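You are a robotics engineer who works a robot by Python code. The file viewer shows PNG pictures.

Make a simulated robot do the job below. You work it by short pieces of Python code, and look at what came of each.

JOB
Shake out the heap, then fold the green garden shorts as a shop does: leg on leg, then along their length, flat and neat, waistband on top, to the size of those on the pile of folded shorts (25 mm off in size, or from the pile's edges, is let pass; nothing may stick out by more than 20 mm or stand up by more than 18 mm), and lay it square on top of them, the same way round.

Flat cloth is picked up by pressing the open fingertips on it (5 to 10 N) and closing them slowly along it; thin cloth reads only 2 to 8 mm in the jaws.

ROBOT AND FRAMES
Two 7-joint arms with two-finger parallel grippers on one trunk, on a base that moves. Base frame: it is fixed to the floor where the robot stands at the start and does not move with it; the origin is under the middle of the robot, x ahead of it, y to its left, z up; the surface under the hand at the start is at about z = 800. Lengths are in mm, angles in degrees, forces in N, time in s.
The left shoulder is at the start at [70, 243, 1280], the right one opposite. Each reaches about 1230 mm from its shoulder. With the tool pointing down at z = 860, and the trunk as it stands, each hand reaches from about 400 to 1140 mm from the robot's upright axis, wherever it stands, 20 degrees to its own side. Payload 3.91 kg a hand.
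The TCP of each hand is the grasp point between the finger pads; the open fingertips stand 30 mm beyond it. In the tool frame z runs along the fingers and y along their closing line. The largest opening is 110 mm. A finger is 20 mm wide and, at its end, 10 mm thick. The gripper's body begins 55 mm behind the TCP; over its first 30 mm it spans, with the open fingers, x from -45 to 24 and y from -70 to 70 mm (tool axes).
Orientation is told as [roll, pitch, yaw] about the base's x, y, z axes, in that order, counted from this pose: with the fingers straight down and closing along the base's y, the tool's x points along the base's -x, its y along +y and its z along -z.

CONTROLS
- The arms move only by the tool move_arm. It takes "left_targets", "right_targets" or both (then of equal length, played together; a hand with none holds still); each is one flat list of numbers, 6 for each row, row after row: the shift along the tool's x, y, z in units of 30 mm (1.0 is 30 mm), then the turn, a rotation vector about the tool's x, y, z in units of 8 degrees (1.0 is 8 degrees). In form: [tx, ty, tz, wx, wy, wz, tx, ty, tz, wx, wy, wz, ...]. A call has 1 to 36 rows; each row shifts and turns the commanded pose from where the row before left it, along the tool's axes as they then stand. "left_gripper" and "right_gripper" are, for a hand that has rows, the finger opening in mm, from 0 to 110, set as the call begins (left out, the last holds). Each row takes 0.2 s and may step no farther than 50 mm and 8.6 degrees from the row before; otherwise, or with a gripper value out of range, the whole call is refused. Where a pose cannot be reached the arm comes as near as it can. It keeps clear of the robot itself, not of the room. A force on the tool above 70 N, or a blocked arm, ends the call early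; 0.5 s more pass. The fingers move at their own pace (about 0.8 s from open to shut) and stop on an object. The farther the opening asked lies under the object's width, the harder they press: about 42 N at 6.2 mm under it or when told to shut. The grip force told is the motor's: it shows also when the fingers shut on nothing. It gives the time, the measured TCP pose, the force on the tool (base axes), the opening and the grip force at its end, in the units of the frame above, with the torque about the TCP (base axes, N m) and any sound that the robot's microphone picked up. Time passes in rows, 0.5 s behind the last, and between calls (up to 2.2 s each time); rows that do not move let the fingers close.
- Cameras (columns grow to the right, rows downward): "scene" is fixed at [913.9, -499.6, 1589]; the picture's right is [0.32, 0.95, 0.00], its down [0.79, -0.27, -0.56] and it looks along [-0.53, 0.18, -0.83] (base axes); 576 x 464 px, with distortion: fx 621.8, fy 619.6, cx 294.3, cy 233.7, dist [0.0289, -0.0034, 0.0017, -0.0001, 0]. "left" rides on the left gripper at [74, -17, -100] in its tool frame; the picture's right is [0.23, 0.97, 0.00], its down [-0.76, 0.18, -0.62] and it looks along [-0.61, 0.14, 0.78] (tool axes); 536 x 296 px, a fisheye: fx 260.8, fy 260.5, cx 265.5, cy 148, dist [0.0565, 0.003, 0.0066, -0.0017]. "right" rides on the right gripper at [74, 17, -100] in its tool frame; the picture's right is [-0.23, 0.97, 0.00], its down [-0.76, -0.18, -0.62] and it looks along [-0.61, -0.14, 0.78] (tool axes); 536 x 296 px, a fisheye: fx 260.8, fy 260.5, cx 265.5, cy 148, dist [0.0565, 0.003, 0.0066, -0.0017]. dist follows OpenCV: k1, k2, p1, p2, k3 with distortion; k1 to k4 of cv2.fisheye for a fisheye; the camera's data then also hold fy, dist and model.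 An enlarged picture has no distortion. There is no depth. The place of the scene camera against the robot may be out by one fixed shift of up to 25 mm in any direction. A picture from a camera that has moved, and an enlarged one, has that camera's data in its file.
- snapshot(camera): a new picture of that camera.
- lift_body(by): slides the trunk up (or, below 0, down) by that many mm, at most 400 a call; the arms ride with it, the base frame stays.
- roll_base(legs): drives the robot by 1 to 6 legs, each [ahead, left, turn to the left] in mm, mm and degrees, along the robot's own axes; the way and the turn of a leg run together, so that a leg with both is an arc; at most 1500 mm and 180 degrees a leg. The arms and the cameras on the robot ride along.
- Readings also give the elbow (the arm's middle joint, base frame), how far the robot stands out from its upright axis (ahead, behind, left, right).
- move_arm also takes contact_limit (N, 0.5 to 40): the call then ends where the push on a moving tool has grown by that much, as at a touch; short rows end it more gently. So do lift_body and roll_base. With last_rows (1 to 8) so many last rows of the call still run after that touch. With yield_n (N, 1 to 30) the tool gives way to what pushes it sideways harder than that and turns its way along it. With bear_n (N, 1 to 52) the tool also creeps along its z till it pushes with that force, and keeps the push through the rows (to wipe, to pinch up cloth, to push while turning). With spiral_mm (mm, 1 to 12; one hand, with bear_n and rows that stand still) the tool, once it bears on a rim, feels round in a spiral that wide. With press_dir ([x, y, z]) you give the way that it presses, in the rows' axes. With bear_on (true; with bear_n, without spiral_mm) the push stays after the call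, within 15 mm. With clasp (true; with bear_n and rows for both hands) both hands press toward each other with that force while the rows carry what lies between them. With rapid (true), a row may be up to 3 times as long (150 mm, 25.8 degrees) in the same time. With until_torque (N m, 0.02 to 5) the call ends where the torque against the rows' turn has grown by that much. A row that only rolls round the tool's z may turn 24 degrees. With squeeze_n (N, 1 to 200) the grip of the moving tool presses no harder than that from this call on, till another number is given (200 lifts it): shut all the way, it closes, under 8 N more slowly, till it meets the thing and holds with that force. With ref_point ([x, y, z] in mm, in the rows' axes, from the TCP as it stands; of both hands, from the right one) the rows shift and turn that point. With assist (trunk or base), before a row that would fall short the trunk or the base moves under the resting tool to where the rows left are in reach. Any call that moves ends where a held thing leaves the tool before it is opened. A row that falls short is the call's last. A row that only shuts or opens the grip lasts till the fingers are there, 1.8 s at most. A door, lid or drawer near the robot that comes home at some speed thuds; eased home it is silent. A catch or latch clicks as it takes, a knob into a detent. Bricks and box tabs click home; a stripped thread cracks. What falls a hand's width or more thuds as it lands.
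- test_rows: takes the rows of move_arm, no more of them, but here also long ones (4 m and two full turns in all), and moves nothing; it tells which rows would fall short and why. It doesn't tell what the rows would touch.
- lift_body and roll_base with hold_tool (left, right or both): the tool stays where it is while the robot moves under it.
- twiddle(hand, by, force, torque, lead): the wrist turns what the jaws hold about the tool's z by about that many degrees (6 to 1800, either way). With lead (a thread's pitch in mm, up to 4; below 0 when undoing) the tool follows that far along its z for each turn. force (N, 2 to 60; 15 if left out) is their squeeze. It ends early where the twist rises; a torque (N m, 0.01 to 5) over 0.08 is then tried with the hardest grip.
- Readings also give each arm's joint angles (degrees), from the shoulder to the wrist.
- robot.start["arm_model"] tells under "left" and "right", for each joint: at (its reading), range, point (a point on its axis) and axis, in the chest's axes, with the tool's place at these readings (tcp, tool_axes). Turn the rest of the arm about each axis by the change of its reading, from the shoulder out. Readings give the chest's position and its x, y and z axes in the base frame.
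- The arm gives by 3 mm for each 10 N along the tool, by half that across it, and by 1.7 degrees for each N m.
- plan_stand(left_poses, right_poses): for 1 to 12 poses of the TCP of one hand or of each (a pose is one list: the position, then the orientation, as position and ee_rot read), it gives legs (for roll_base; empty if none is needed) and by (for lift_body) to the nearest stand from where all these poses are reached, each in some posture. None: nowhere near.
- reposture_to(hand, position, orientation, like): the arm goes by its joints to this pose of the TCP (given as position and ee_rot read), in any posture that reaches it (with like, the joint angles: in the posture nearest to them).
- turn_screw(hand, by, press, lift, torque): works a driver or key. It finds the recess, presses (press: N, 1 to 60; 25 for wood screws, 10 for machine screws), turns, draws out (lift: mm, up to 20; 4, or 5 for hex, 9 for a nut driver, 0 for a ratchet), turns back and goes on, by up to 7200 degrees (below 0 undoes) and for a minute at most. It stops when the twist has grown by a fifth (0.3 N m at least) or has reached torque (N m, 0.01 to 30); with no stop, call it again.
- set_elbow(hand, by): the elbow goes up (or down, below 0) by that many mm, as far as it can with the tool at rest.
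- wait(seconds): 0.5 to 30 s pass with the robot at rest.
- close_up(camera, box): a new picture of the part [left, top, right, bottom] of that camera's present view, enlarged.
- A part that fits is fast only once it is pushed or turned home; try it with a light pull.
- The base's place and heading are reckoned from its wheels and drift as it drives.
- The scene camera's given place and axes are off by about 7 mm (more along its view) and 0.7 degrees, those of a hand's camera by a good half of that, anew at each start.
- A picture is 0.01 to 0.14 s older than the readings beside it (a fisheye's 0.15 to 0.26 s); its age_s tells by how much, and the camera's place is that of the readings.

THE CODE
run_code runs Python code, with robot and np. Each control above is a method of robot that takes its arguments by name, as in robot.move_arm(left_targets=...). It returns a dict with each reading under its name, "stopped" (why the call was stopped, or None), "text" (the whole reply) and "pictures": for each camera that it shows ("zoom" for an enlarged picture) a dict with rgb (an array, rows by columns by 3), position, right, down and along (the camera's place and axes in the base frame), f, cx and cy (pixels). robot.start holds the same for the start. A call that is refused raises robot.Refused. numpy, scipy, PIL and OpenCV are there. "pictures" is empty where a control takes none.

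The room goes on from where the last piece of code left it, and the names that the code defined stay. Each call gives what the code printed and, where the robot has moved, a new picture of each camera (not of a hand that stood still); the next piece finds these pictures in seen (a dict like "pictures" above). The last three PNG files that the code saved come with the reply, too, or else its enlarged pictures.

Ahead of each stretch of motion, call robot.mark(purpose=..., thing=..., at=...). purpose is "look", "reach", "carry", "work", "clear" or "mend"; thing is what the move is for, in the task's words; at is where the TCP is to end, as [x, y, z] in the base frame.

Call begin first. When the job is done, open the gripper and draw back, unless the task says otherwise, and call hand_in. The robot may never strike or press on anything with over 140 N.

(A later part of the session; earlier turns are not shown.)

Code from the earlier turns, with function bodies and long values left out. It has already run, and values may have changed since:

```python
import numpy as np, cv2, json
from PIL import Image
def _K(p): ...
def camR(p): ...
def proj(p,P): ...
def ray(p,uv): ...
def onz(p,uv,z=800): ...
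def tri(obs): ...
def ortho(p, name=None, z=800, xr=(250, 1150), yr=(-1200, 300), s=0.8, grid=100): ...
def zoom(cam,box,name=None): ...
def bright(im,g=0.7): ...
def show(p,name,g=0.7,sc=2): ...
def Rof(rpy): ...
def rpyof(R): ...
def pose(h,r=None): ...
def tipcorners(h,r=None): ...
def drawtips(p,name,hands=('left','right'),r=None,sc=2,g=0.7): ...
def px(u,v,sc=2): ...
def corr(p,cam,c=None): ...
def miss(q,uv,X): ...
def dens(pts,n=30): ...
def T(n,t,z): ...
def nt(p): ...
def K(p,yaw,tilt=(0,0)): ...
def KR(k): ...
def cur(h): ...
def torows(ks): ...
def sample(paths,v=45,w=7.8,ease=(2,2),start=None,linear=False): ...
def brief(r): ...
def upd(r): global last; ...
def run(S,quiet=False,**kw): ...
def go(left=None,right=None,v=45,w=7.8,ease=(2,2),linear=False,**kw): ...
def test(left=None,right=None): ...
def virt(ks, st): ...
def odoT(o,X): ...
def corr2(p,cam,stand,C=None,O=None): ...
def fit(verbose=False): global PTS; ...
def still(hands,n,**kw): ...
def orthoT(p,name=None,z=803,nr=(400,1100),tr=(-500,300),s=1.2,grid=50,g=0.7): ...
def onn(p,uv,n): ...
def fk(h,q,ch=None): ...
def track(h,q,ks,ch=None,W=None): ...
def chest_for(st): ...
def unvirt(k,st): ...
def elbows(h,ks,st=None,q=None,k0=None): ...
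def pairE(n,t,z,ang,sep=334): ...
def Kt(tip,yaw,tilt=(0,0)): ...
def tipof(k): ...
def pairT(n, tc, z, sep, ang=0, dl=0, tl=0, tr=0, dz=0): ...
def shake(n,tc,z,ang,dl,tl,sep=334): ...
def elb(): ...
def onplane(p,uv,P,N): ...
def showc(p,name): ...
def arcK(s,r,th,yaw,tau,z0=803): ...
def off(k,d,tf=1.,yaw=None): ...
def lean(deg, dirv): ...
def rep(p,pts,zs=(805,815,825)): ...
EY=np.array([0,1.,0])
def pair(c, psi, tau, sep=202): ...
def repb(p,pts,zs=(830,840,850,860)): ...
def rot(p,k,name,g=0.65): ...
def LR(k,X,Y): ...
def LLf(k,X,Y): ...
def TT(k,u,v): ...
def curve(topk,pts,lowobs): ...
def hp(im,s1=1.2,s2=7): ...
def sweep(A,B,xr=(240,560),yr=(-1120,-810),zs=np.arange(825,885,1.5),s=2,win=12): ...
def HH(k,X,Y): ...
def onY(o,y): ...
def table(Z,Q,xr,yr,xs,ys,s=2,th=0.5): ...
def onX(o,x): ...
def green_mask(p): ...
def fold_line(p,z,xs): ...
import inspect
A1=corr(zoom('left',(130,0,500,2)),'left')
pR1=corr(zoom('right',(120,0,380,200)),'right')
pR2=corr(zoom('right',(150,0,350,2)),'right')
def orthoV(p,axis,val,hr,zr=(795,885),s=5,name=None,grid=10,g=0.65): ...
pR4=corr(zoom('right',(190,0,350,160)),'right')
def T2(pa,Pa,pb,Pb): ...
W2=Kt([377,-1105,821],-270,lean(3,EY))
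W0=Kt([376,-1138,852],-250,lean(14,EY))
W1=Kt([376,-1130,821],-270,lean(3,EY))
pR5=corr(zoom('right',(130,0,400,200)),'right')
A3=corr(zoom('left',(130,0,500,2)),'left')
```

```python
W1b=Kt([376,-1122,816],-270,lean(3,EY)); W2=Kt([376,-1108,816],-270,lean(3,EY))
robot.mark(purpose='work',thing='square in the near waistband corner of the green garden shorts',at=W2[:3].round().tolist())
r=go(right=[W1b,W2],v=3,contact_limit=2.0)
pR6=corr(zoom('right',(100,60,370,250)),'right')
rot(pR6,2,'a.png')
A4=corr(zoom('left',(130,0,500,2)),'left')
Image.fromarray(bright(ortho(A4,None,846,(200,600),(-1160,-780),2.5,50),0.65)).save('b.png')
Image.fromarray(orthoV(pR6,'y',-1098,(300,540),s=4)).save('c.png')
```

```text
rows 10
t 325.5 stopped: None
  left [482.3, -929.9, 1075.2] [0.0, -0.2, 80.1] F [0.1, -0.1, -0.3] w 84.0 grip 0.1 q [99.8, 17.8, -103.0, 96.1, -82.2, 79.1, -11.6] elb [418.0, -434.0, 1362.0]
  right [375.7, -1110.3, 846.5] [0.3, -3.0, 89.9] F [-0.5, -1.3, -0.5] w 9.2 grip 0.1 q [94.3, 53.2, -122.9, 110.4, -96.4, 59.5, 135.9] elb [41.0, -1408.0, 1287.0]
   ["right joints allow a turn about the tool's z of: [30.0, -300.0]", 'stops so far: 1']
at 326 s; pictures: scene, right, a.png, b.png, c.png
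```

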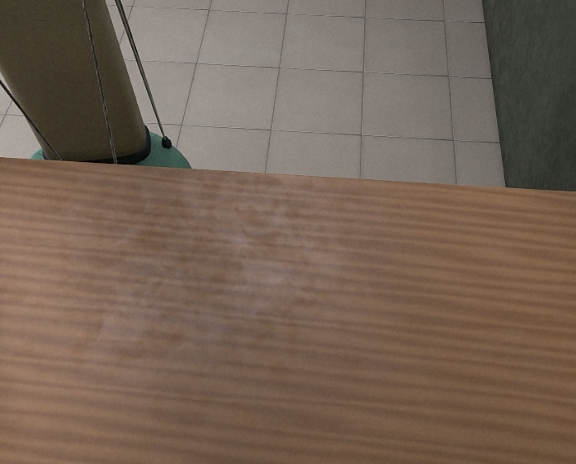

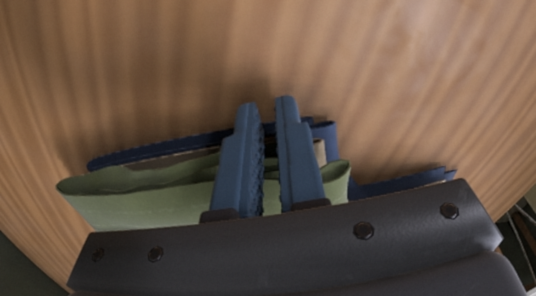

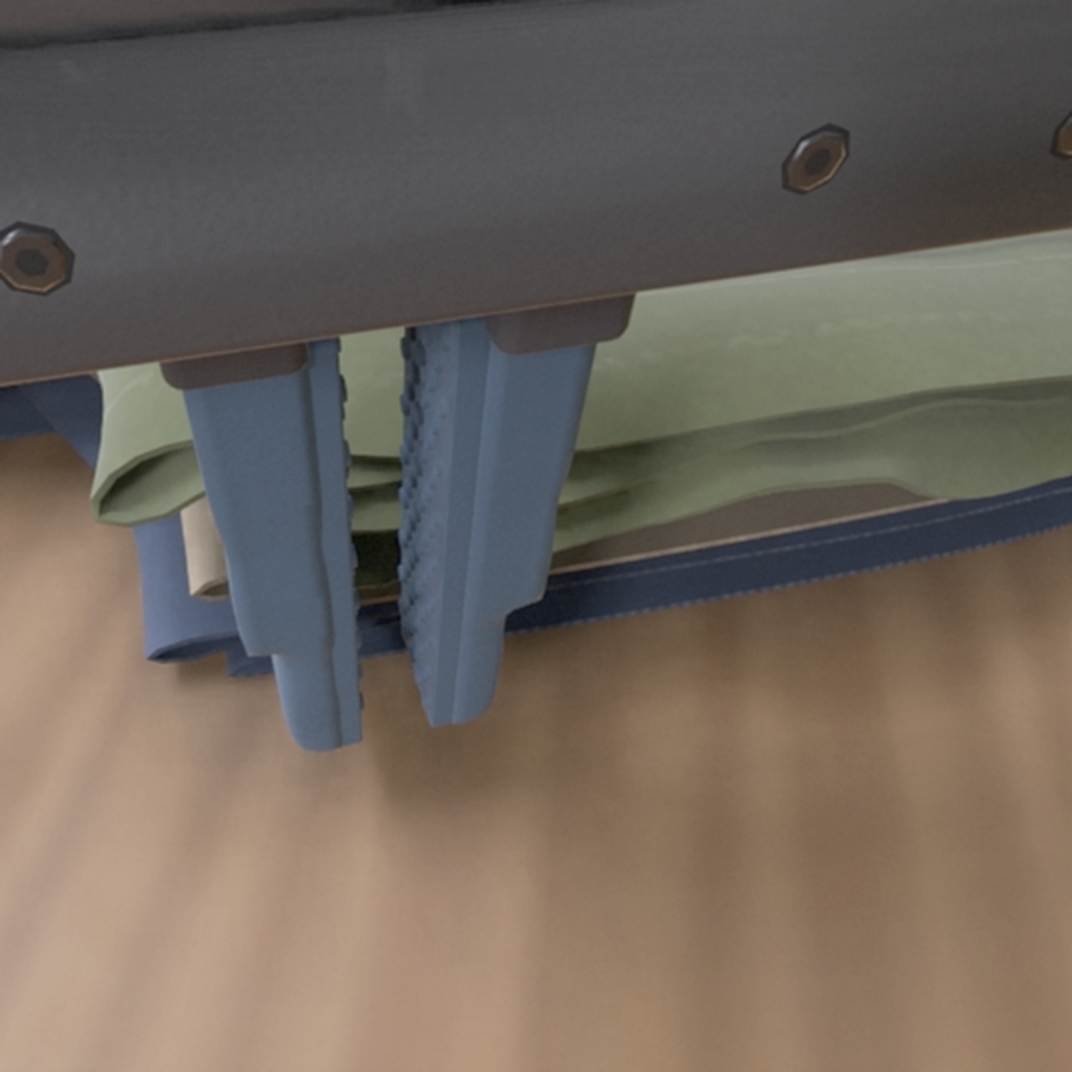

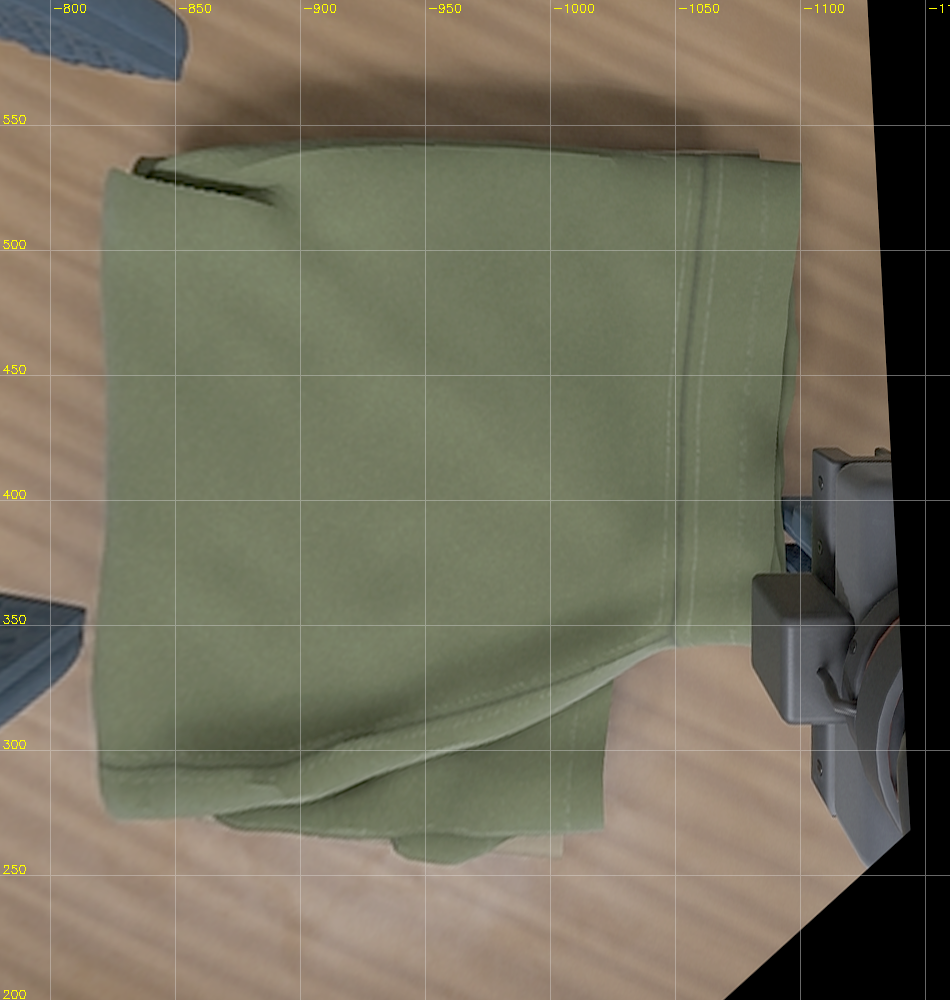

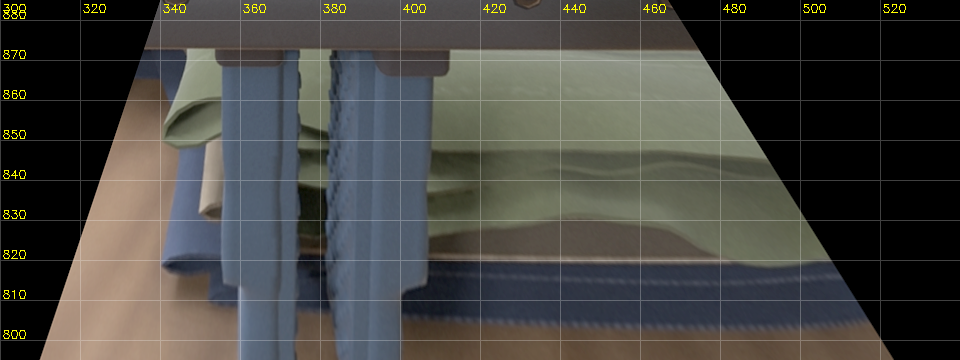

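```python
S0=corr(zoom('left',(185,0,305,110)),'left')
LA=Kt([519,-846,900],85)
robot.mark(purpose='reach',thing='raised far fold corner of the green garden shorts',at=LA[:3].round().tolist())
print(test(left=[LA,Kt([519,-846,836],85)])['text'])
r=go(left=[LA],v=35,left_gripper=4)
S1=corr(zoom('left',(150,0,390,2)),'left')
S1b=corr(zoom('left',(180,0,360,180)),'left')
rot(S1,0,'a.png')
Z,Q=sweep(S0,S1,xr=(450,560),yr=(-1000,-810),zs=np.arange(835,875,1.),s=2,win=9)
table(Z,Q,(450,560),(-1000,-810),range(545,455,-5),range(-820,-1000,-10))
Image.fromarray(np.hstack([bright(ortho(p_,None,856,(450,560),(-960,-810),3.5,10),0.65) for p_ in (S0,S1)])).save('b.png')
```

```text
every row is in reach
every row is in reach
rows 7
t 327.4 stopped: None
  left [519.2, -846.3, 929.6] [0.2, -0.1, 85.0] F [0.2, -0.1, -0.4] w 3.5 grip 0.1 q [92.3, 23.9, -109.8, 96.1, -90.3, 70.8, -11.3] elb [419.0, -377.0, 1291.0]
  right [375.9, -1110.2, 846.7] [0.3, -3.0, 89.8] F [-0.2, -0.7, -0.1] w 9.2 grip 0.1 q [94.6, 53.1, -123.5, 110.3, -96.3, 59.0, 135.9] elb [42.0, -1407.0, 1290.0]
   ["left joints allow a turn about the tool's z of: [160.0, -180.0]", 'stops so far: 1']
      820  830  840  850  860  870  880  890  900  910  920  930  940  950  960  970  980  990
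545    835  835  841    .  857  859  860  862  863  863  863  861  861    .    .    .    .    .
540      .  842  848    .  858  862  862  863  864  864  863  861  861  853    .    .    .    .
535      .  844  849  855  860  862  863  864  864  864  863  861  861  856    .    .    .    .
530      .    .  849  861  862  864  863  863  864  864  863  861  860  859    .    .    .    .
525      .    .    .  865  864  865  864  862  862  863  860  858  858  857    .    .    .    .
520      .    .    .  865  866  867  866  863  862  858  857  857  856  855    .    .    .    .
515      .    .    .  864  866  867  867  865  863  856  856  855  855  855    .    .    .    .
510      .    .    .  861  866  867  867  865  862  855  855  853  853  852    .    .    .    .
505      .    .    .    .  863  864  865  864  859  854  852  851  851  852    .    .    .    .
500      .    .    .  860  862  862  861  861  858  854  851  849  850  850    .    .    .    .
495      .    .    .  859  861  859  858  859  857  854  850  848  849  849    .    .    .    .
490      .    .  874  858  858  858  857  857  856  853  850  848  848  848    .    .    .    .
485      .  865  874  856  857  856  856  854  854  853  850  848  847  848    .    .    .    .
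480    849  863  869  856  856  855  855  852  852  852  850  849  848  847    .    .    .    .
475    847  857  874  856  855  855  854  852  850  851  850  849  848    .    .    .    .    .
470    846  857  874  855  855  855  854  852  850  850  850  849    .    .    .    .    .    .
465    845  855  874  854  854  854  854  852  849  849  850    .    .    .    .    .    .    .
460    844  860  874  854  854  854  854  852  849  849  845    .    .    .    .    .    .    .
at 327 s; pictures: scene, left, a.png, b.png
```

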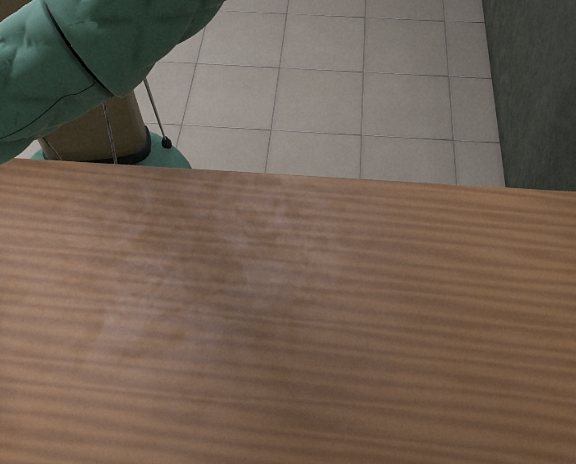

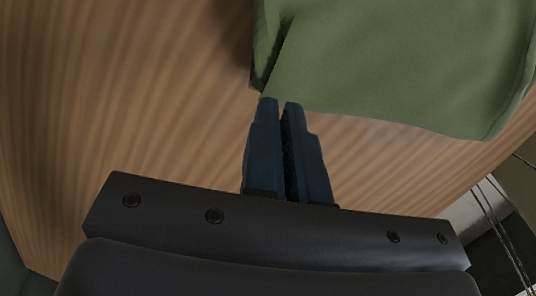

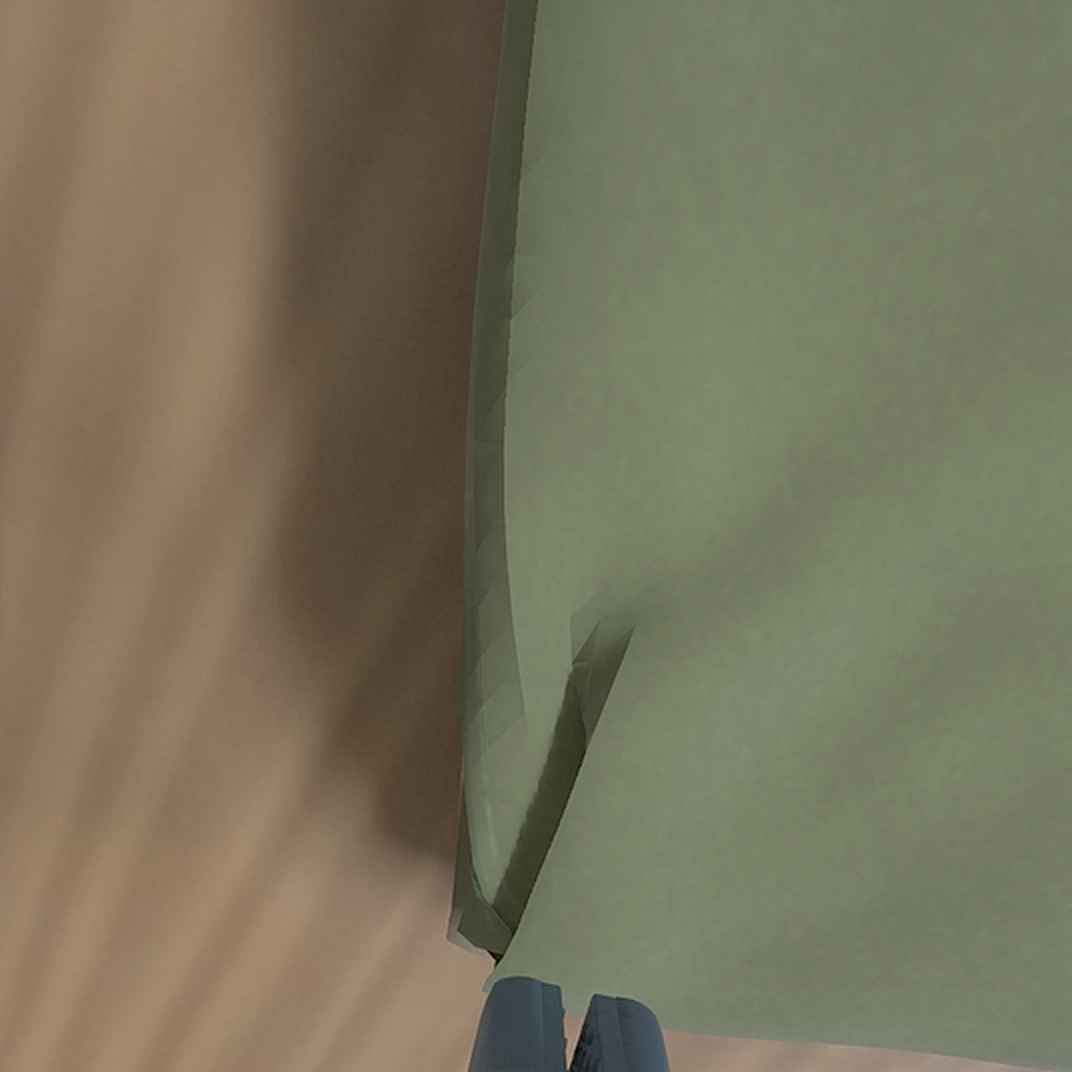

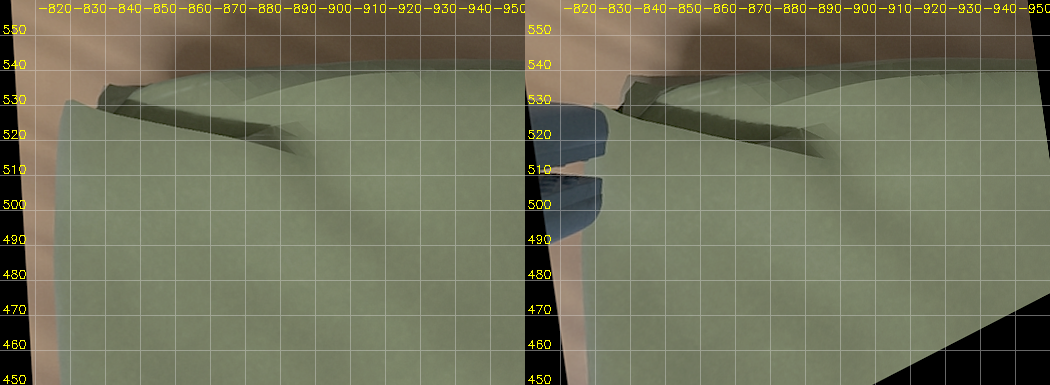

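```python
def press(h,xy,yaw,F=22,n=6,zpre=848,via=None,tilt=(0,0)):
    ks=(via or [])+[Kt([xy[0],xy[1],zpre],yaw,tilt)]
    go(**{h:ks},v=14)
    r=still([h],n,bear_n=F); print('tip',tipof(cur(h)).round(1)); return r
robot.mark(purpose='work',thing='press the far fold corner of the green garden shorts flat',at=[520,-853,866])
r=press('left',(520,-853),85,via=[Kt([520,-852,875],85)])
S2=corr(zoom('left',(150,0,390,200)),'left'); rot(S2,0,'a.png')
r=go(left=[Kt([521,-854,872],85),Kt([527,-880,884],87),Kt([529,-893,880],88)],v=14)
S3=corr(zoom('left',(150,20,390,240)),'left'); rot(S3,0,'b.png')
```

```text
rows 6
t 328.8 stopped: None
  left [520.1, -852.8, 880.0] [-0.2, -0.1, 84.9] F [0.3, 0.8, 3.0] w 3.5 grip 0.1 q [89.0, 22.4, -111.0, 93.6, -93.2, 68.5, -11.2] elb [420.0, -391.0, 1261.0]
  right [375.7, -1110.1, 847.0] [0.3, -3.0, 89.9] F [-0.3, -0.6, -0.5] w 9.2 grip 0.1 q [94.6, 53.0, -123.5, 110.3, -96.3, 59.0, 135.9] elb [42.0, -1407.0, 1290.0]
   ["left joints allow a turn about the tool's z of: [160.0, -180.0]", 'stops so far: 1']
t 330.2 stopped: None
  left [520.7, -853.4, 870.7] [-0.3, 0.0, 85.0] F [-0.3, 1.7, 22.3] w 3.5 grip 0.3 q [88.2, 22.1, -111.1, 92.7, -93.6, 68.0, -11.5] elb [420.0, -393.0, 1254.0]
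  right [375.5, -1110.0, 846.8] [0.3, -3.0, 89.8] F [-0.4, -0.4, -0.3] w 9.2 grip 0.1 q [94.4, 52.9, -123.4, 110.0, -96.2, 59.0, 135.7] elb [43.1, -1406.0, 1290.0]
   ["left joints allow a turn about the tool's z of: [160.0, -180.0]", 'stops so far: 1']
tip [ 520.9 -853.4  840.7]
rows 8
t 332.5 stopped: None
  left [528.1, -893.1, 900.8] [0.2, 0.0, 88.1] F [0.3, 0.2, 0.0] w 3.5 grip 0.0 q [89.2, 18.8, -108.8, 89.8, -91.0, 70.6, -8.8] elb [424.0, -425.0, 1264.0]
  right [375.8, -1110.1, 847.0] [0.3, -3.0, 89.8] F [-0.3, -0.7, -0.1] w 9.2 grip 0.2 q [94.6, 53.0, -123.5, 110.3, -96.3, 59.1, 136.0] elb [42.0, -1407.0, 1291.0]
   ["left joints allow a turn about the tool's z of: [160.0, -180.0]", 'stops so far: 1']
at 332 s; pictures: scene, left, a.png, b.png
```

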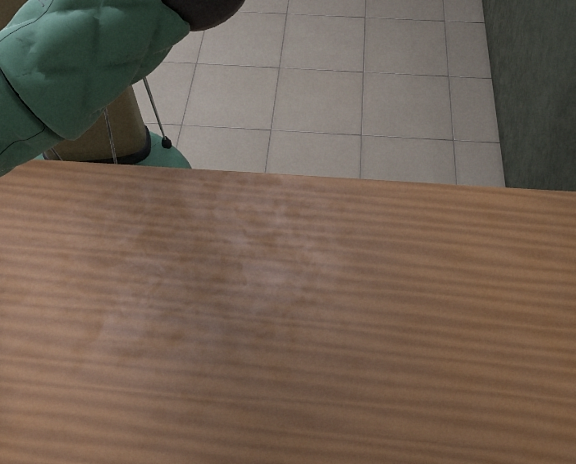

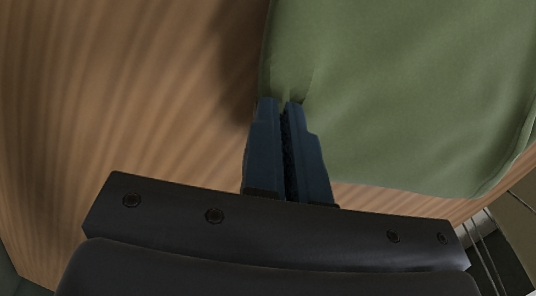

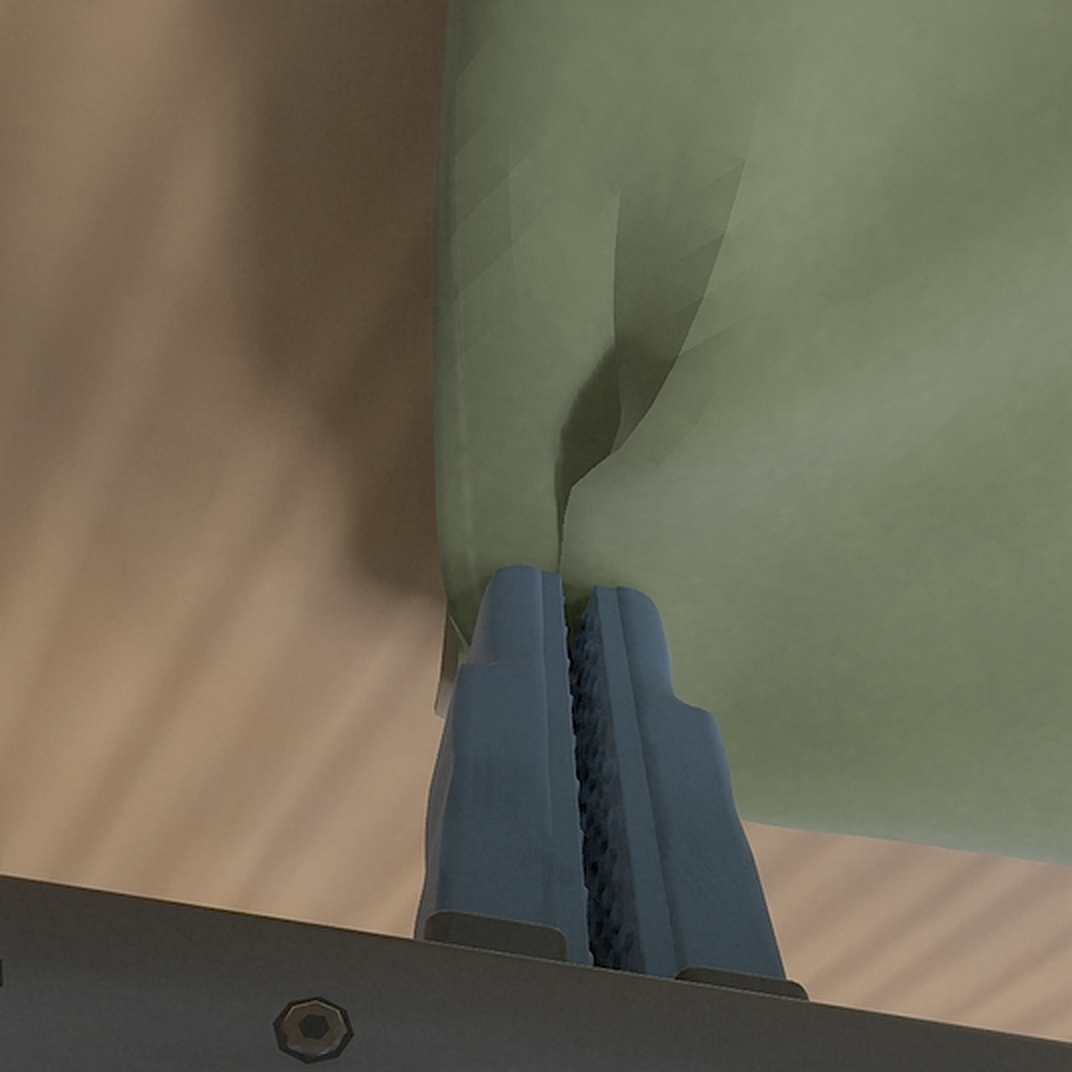

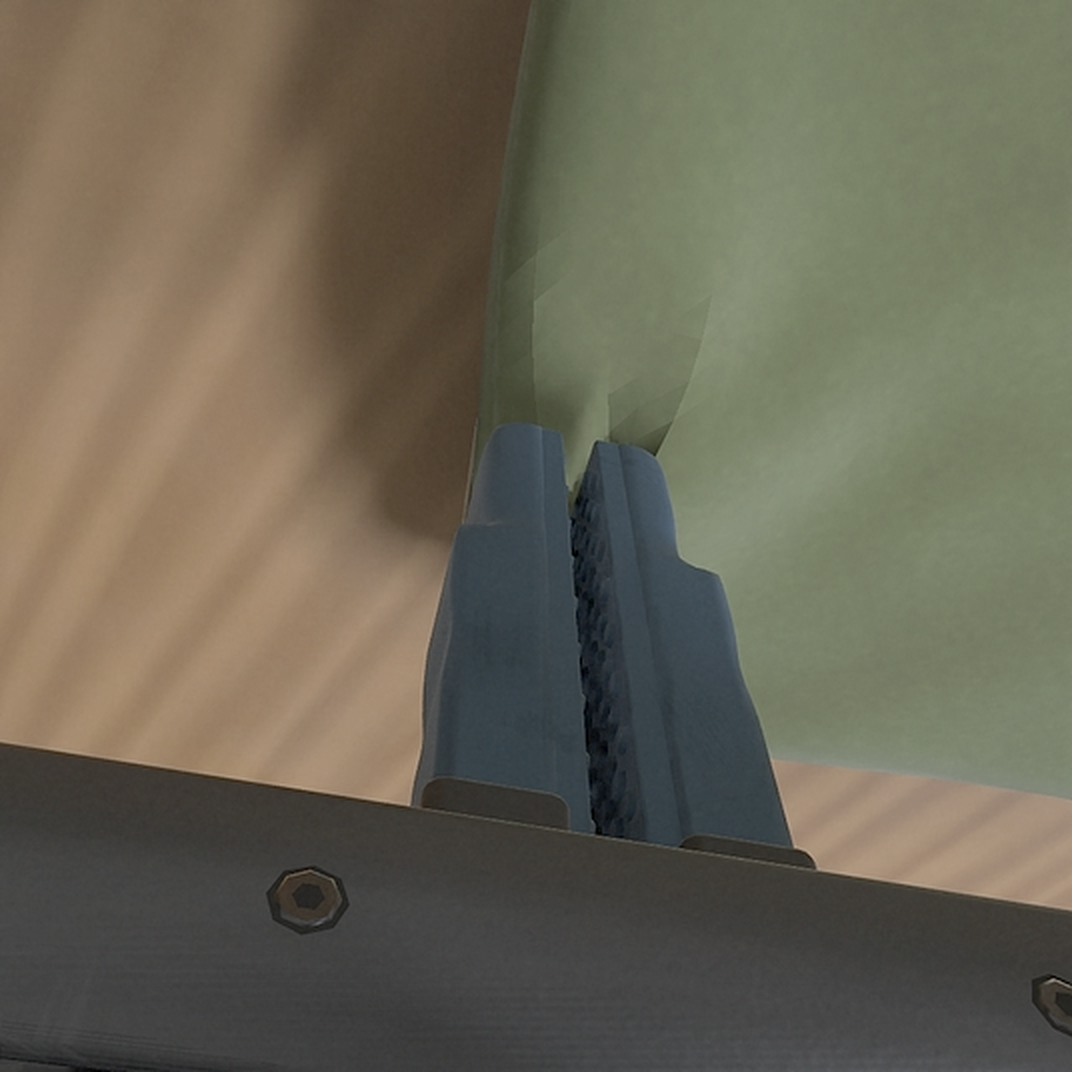

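```python
robot.mark(purpose='work',thing='press the far edge of the green garden shorts flat',at=[530,-960,868])
r=press('left',(526,-888),88,n=6)
def hop(h,xy,yaw,zt=872,comp=7):
    t=tipof(cur(h))
    return [Kt([t[0],t[1],zt-6+comp],yaw),Kt([(t[0]+xy[0])/2,(t[1]+xy[1])/2,zt+comp],yaw),Kt([xy[0],xy[1],zt-6+comp],yaw)]
r=press('left',(530,-922),88,via=hop('left',(530,-922),88),zpre=853)
r=press('left',(530,-958),88,via=hop('left',(530,-958),88),zpre=853)
t=tipof(cur('left'))
r=go(left=[Kt([t[0],t[1],880],88),Kt([515,-905,925],88)],v=20)
S4=corr(zoom('left',(150,0,390,200)),'left'); rot(S4,0,'a.png')
S4b=corr(zoom('left',(130,0,410,2)),'left'); rot(S4b,0,'b.png')
```

```text
rows 4
t 333.5 stopped: None
  left [525.7, -888.0, 878.8] [0.3, 0.0, 88.1] F [0.0, 0.4, 1.8] w 3.5 grip 0.7 q [87.9, 19.0, -109.5, 89.6, -92.2, 69.6, -8.7] elb [423.0, -423.0, 1251.0]
  right [375.8, -1110.1, 846.9] [0.3, -3.0, 89.9] F [0.0, -0.7, -0.2] w 9.2 grip 0.0 q [94.6, 53.0, -123.5, 110.3, -96.3, 59.0, 135.9] elb [42.0, -1407.0, 1291.0]
   ["left joints allow a turn about the tool's z of: [160.0, -180.0]", 'stops so far: 1']
t 334.9 stopped: None
  left [526.6, -887.5, 869.3] [0.5, -0.1, 88.1] F [-3.6, 2.0, 21.0] w 3.8 grip 1.2 q [87.0, 18.6, -109.6, 88.4, -92.3, 69.3, -9.5] elb [423.0, -426.0, 1244.0]
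  right [375.4, -1110.0, 847.0] [0.3, -3.0, 89.8] F [0.0, -0.4, -0.2] w 9.2 grip 0.1 q [94.5, 52.9, -123.4, 110.0, -96.2, 59.0, 135.7] elb [44.0, -1406.0, 1290.0]
   ["left joints allow a turn about the tool's z of: [160.0, -180.0]", 'stops so far: 1']
tip [ 526.3 -887.4  839.3]
rows 9
t 337.2 stopped: None
  left [529.4, -922.7, 874.0] [-0.3, 0.0, 87.5] F [0.0, 0.5, 0.1] w 3.5 grip 0.1 q [86.9, 15.5, -108.6, 85.9, -92.6, 70.0, -9.2] elb [423.0, -456.0, 1242.0]
  right [375.8, -1110.3, 846.9] [0.3, -3.0, 89.8] F [-0.3, -0.5, -0.1] w 9.2 grip 0.0 q [94.6, 53.0, -123.5, 110.3, -96.4, 59.1, 136.0] elb [42.0, -1407.0, 1291.0]
   ["left joints allow a turn about the tool's z of: [160.0, -180.0]", 'stops so far: 1']
t 338.5 stopped: None
  left [529.7, -922.6, 868.3] [-0.1, 0.1, 87.6] F [-2.6, 3.0, 22.8] w 3.5 grip 1.3 q [86.2, 15.3, -108.6, 84.9, -92.5, 69.8, -9.9] elb [423.0, -458.0, 1236.0]
  right [375.5, -1109.9, 846.9] [0.3, -3.0, 89.8] F [-0.2, -0.4, -0.3] w 9.2 grip 0.1 q [94.4, 52.9, -123.4, 110.0, -96.2, 59.0, 135.7] elb [44.0, -1406.0, 1290.0]
   ["left joints allow a turn about the tool's z of: [160.0, -180.0]", 'stops so far: 1']
tip [ 529.8 -922.7  838.3]
rows 9
t 340.8 stopped: None
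  left [529.4, -957.5, 873.9] [-0.4, 0.2, 88.1] F [0.1, 0.0, 0.0] w 3.5 grip 0.1 q [86.1, 12.2, -107.6, 82.4, -92.5, 70.6, -8.8] elb [422.0, -487.0, 1235.0]
  right [375.8, -1110.3, 846.9] [0.3, -3.0, 89.8] F [-0.1, -0.3, -0.2] w 9.2 grip 0.1 q [94.6, 53.0, -123.5, 110.4, -96.4, 59.1, 136.0] elb [43.0, -1407.0, 1291.0]
   ["left joints allow a turn about the tool's z of: [160.0, -180.0]", 'stops so far: 1']
t 342.2 stopped: None
  left [529.9, -958.2, 868.1] [-0.1, 0.1, 88.0] F [-3.7, 4.1, 22.9] w 3.8 grip 2.1 q [85.4, 11.8, -107.6, 81.2, -92.2, 70.6, -9.6] elb [421.0, -491.0, 1229.0]
  right [375.5, -1110.0, 846.8] [0.3, -3.0, 89.8] F [0.0, -0.4, -0.2] w 9.2 grip 0.1 q [94.5, 52.8, -123.4, 110.0, -96.2, 59.0, 135.8] elb [44.0, -1406.0, 1290.0]
   ["left joints allow a turn about the tool's z of: [160.0, -180.0]", 'stops so far: 1']
tip [ 530.  -958.3  838.1]
rows 8
t 344.1 stopped: None
  left [514.1, -904.5, 945.1] [-0.4, 0.1, 88.1] F [0.2, 0.2, 0.0] w 3.5 grip 0.0 q [90.6, 19.1, -105.7, 92.4, -91.0, 74.0, -6.6] elb [424.0, -423.0, 1278.0]
  right [375.8, -1110.3, 846.9] [0.3, -3.0, 89.8] F [-0.2, -0.2, -0.5] w 9.2 grip 0.1 q [94.6, 53.0, -123.4, 110.3, -96.3, 59.0, 135.9] elb [42.0, -1407.0, 1290.0]
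   ["left joints allow a turn about the tool's z of: [160.0, -180.0]", 'stops so far: 1']
at 344 s; pictures: scene, left, a.png, b.png
```

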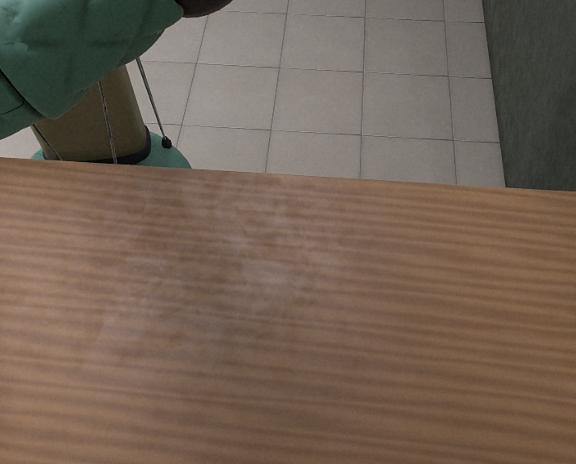

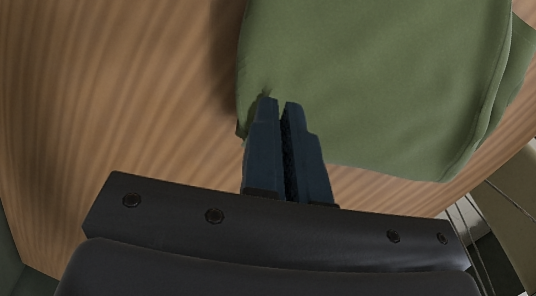

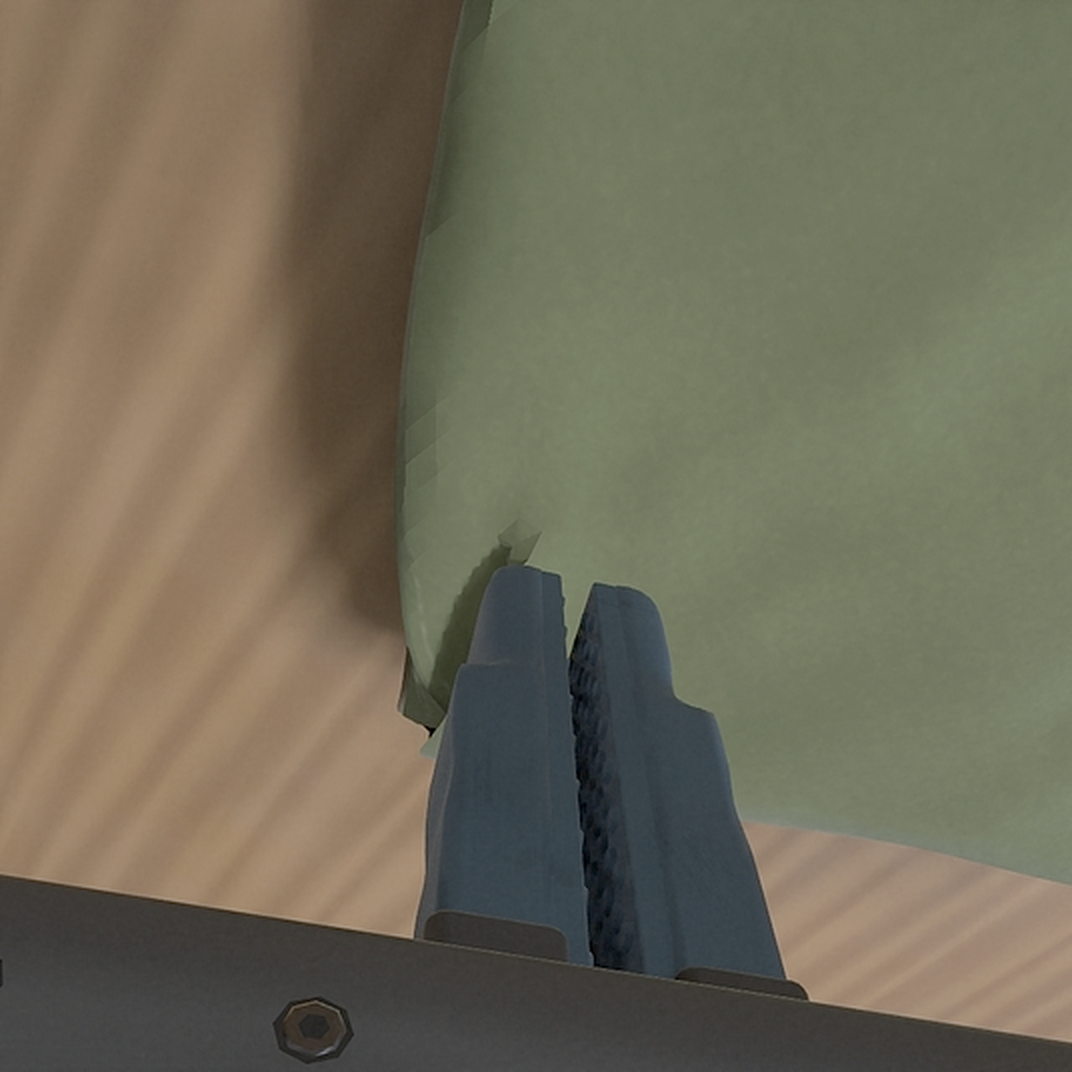

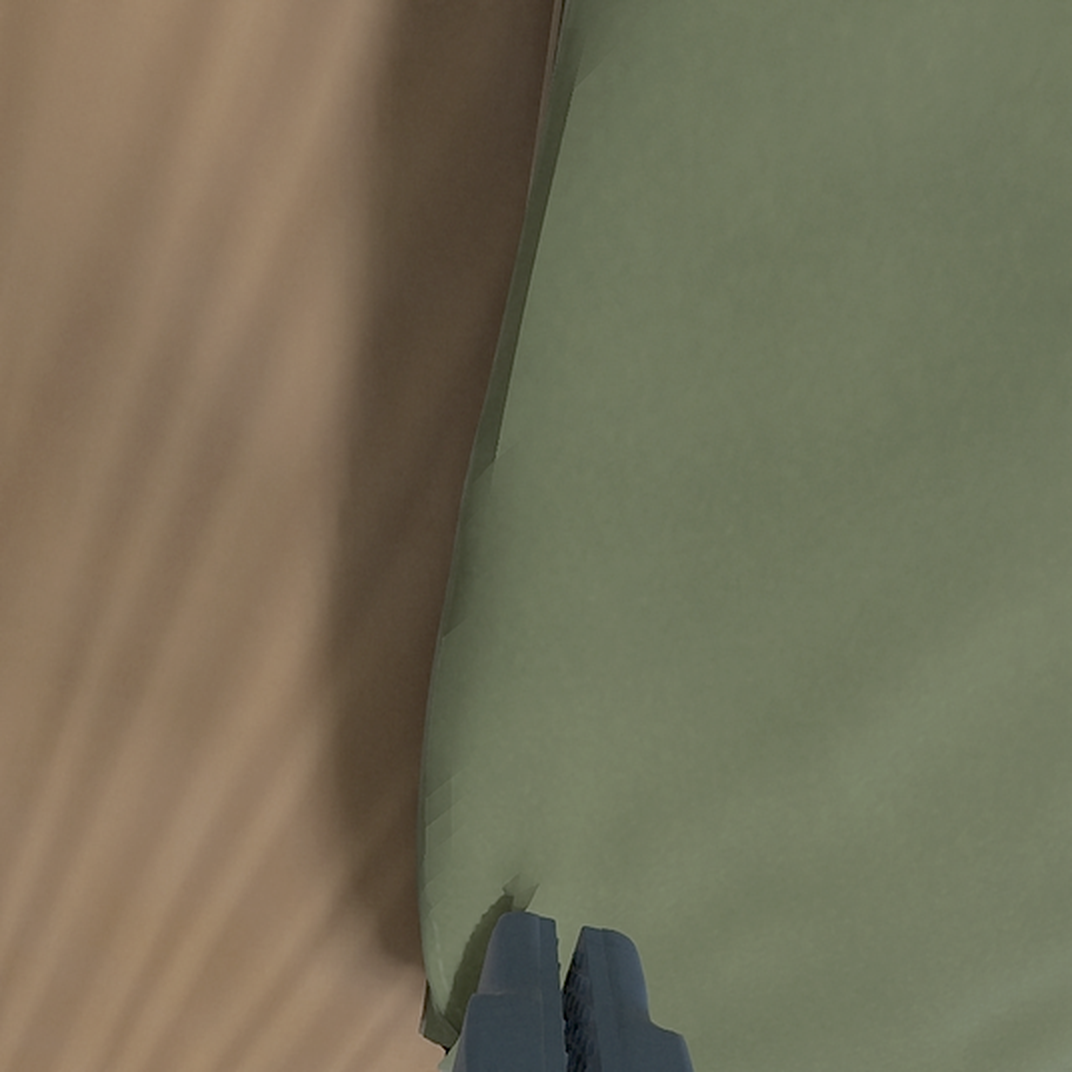

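```python
LB=Kt([478,-868,950],88)
RB=Kt([376,-1130,818],-270,lean(3,EY))
robot.mark(purpose='clear',thing='green garden shorts',at=RB[:3].round().tolist())
r=go(left=[LB],right=[RB],v=8)
S5=corr(zoom('left',(130,0,350,2)),'left'); rot(S5,0,'a.png')
S5b=corr(zoom('left',(150,0,330,150)),'left')
Z,Q=sweep(S4,S5,xr=(450,560),yr=(-1000,-810),zs=np.arange(835,875,1.),s=2,win=9)
table(Z,Q,(450,560),(-1000,-810),range(545,455,-5),range(-820,-1000,-10))
pR7=corr(zoom('right',(100,60,370,250)),'right')
Image.fromarray(np.vstack([orthoV(p_,'y',-1104,(300,500),s=5) for p_ in (pR5,pR7)])).save('b.png')
```

```text
rows 10
t 346.4 stopped: None
  left [478.5, -867.8, 980.1] [0.1, -0.1, 88.1] F [0.3, 0.0, -0.1] w 3.5 grip 0.0 q [93.2, 23.5, -105.6, 100.8, -90.2, 75.2, -3.1] elb [419.0, -381.0, 1304.0]
  right [376.2, -1130.9, 848.5] [-0.1, -3.0, 90.4] F [-0.1, -0.1, -0.4] w 9.2 grip 0.1 q [94.5, 54.6, -123.4, 109.4, -96.3, 58.8, 133.1] elb [29.0, -1414.0, 1292.0]
   ["left joints allow a turn about the tool's z of: [160.0, -170.0]", "right joints allow a turn about the tool's z of: [40.0, -300.0]", 'stops so far: 1']
      820  830  840  850  860  870  880  890  900  910  920  930  940  950  960  970  980  990
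545      .  865  866  835  839  842  844  847  843  842  841  840  843  844  845    .    .    .
540      .  835  865  835  844  848  848  847  838  842  842  842  846  847  846    .    .    .
535      .  835  869    .  850  853  855  855  837  839  842  847  849  847  846    .    .    .
530      .    .    .  851  852  854  855  857  857  856  856  853  856  847  854  856    .    .
525      .    .    .  853  854  853  855  856  857  858    .  866    .  859  866  860    .    .
520      .    .    .  854  854  853  854  857  858    .    .    .    .    .    .    .    .    .
515      .    .    .    .  854    .    .    .  859    .    .    .    .    .    .    .    .    .
510      .    .    .    .    .    .    .    .  859    .    .    .    .    .    .    .    .    .
505      .    .    .    .    .    .    .    .  853  856    .    .    .    .    .    .    .    .
500    855    .    .    .    .    .    .    .    .  856    .    .    .    .    .    .    .    .
495    853    .    .    .    .    .    .    .    .  856    .    .    .    .    .    .    .    .
490      .    .    .    .    .    .    .    .    .  856    .    .    .    .    .    .    .    .
485      .    .    .    .    .    .    .    .    .    .    .    .    .    .    .    .    .    .
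480      .    .    .    .    .    .    .    .    .    .    .    .    .    .    .    .    .    .
475      .    .    .    .    .    .    .    .    .    .    .    .    .    .    .    .    .    .
470      .    .    .    .    .    .    .    .    .    .    .    .    .    .    .    .    .    .
465      .    .    .    .    .    .    .    .    .    .    .    .  857    .    .    .    .    .
460      .    .    .    .    .    .    .    .  853    .    .    .    .    .    .    .    .    .
at 346 s; pictures: scene, right, left, a.png, b.png
```

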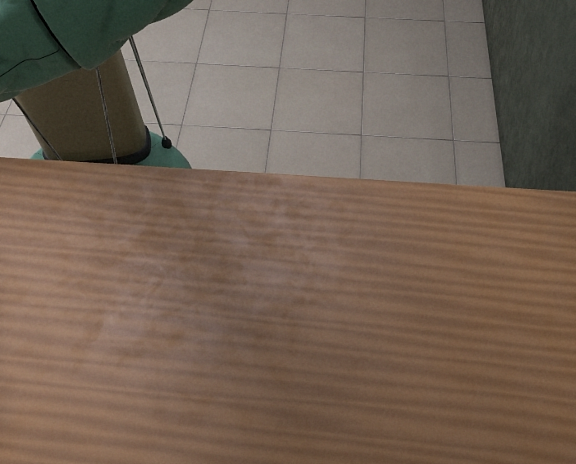

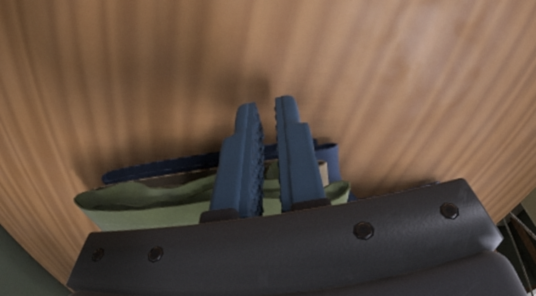

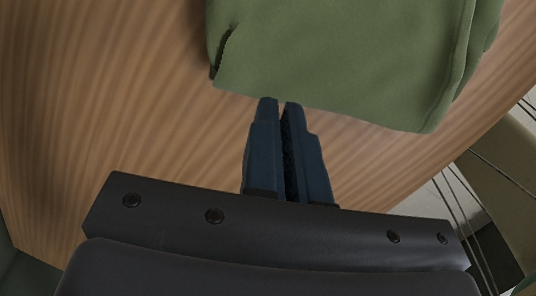

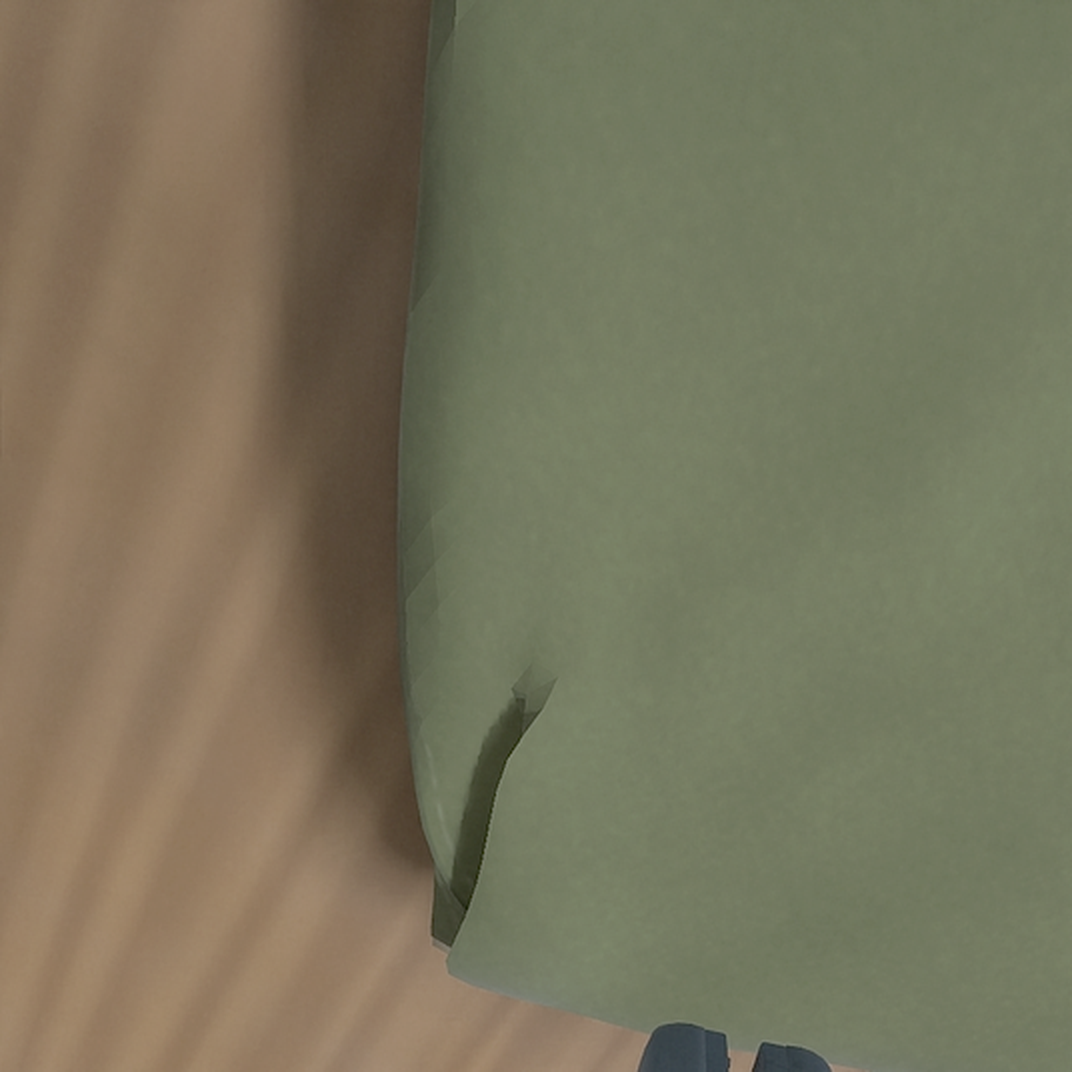

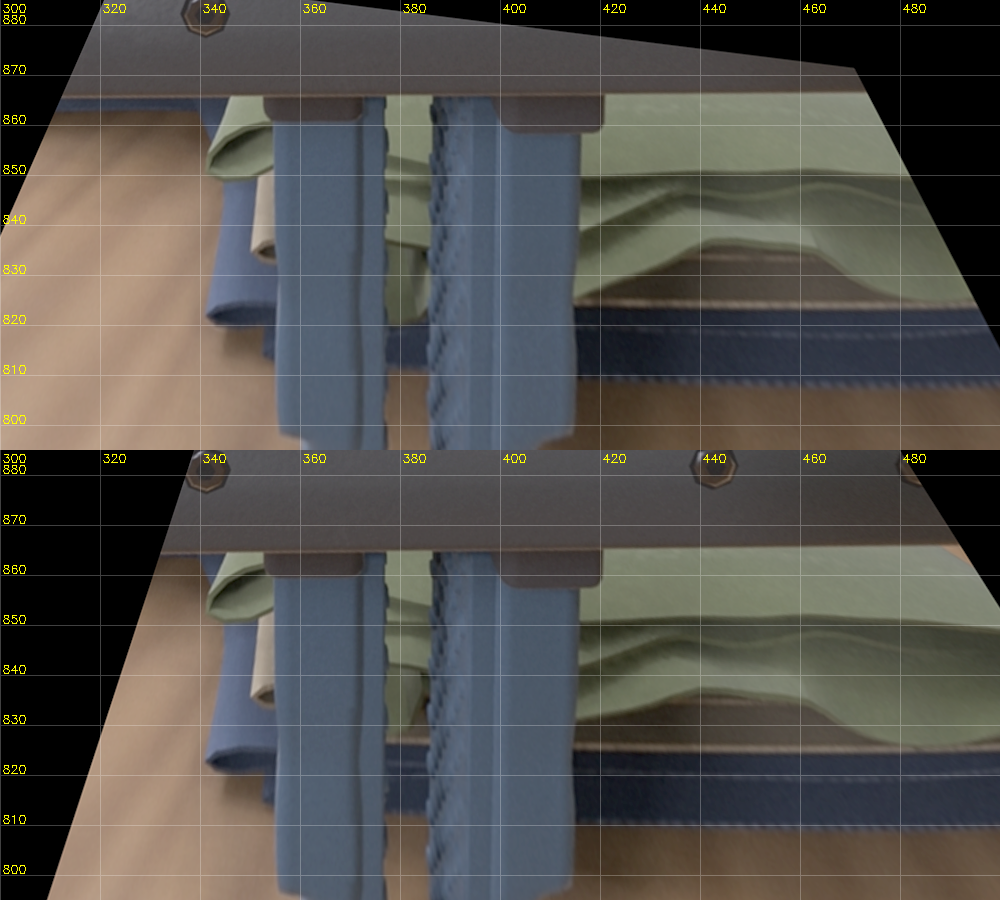

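```python
A5=corr(zoom('left',(60,0,536,2)),'left')
print(A5['f'],A5['position'])
Image.fromarray(bright(ortho(A5,None,843,(200,600),(-1160,-780),2.5,50),0.65)).save('a.png')
Z,Q=sweep(S4b,S5,xr=(450,560),yr=(-1000,-810),zs=np.arange(835,875,1.),s=2,win=9)
table(Z,Q,(450,560),(-1000,-810),range(545,455,-5),range(-820,-1000,-10),th=0.3)
Image.fromarray(np.hstack([bright(ortho(p_,None,856,(450,560),(-960,-810),3.5,10),0.65) for p_ in (S4,S5)])).save('b.png')
```

```text
193.4 [ 500.55530507 -942.30742055 1079.20483528]
      820  830  840  850  860  870  880  890  900  910  920  930  940  950  960  970  980  990
545      .  835  864  835  839  842  844  845  839  841  841  840  841  843  845  845    .    .
540    835  835  863  835  844  847  848  846  838  839  842  842  845  846  846  849    .    .
535      .  835  844  845  850  853  855  855  837  839  843  846  848  848  846  849    .    .
530      .  837  850  851  852  853  855  856  857  856  856  853  856  851  853  852    .    .
525      .    .  850  853  853  853  855  856  857  858  865  864  863  858  873  852    .    .
520      .    .  854  853  854  853  854  856  857  856    .  861    .    .  873    .    .    .
515      .    .    .  850  854    .    .  858  859  844    .    .    .    .    .    .    .    .
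510      .    .    .    .    .    .    .  859  859  841  862    .    .    .    .    .    .    .
505      .  840  847  839    .    .    .    .  851  855  860    .    .    .    .    .    .    .
500      .  840  844    .    .    .    .    .  853  854  859    .    .    .    .  835    .    .
495      .  836    .    .    .  862  874    .  841  856  859    .    .    .    .    .    .    .
490      .    .    .  862    .    .  874    .  838  857    .    .    .    .    .    .    .    .
485      .    .    .    .    .    .  872  841  857  857    .    .    .    .    .    .    .    .
480      .    .    .    .    .    .    .  841  844    .    .    .    .    .    .    .    .    .
475      .    .    .    .    .    .    .    .  850    .    .    .    .    .    .    .    .    .
470      .    .    .    .    .    .    .    .  850  853  850    .  857    .    .    .    .    .
465      .    .    .    .    .    .    .  856  851  870    .  856  856  868    .    .    .    .
460      .    .    .    .    .    .  854  857  857    .    .  838  856  865  866    .    .    .
at 346 s; pictures: a.png, b.png
```

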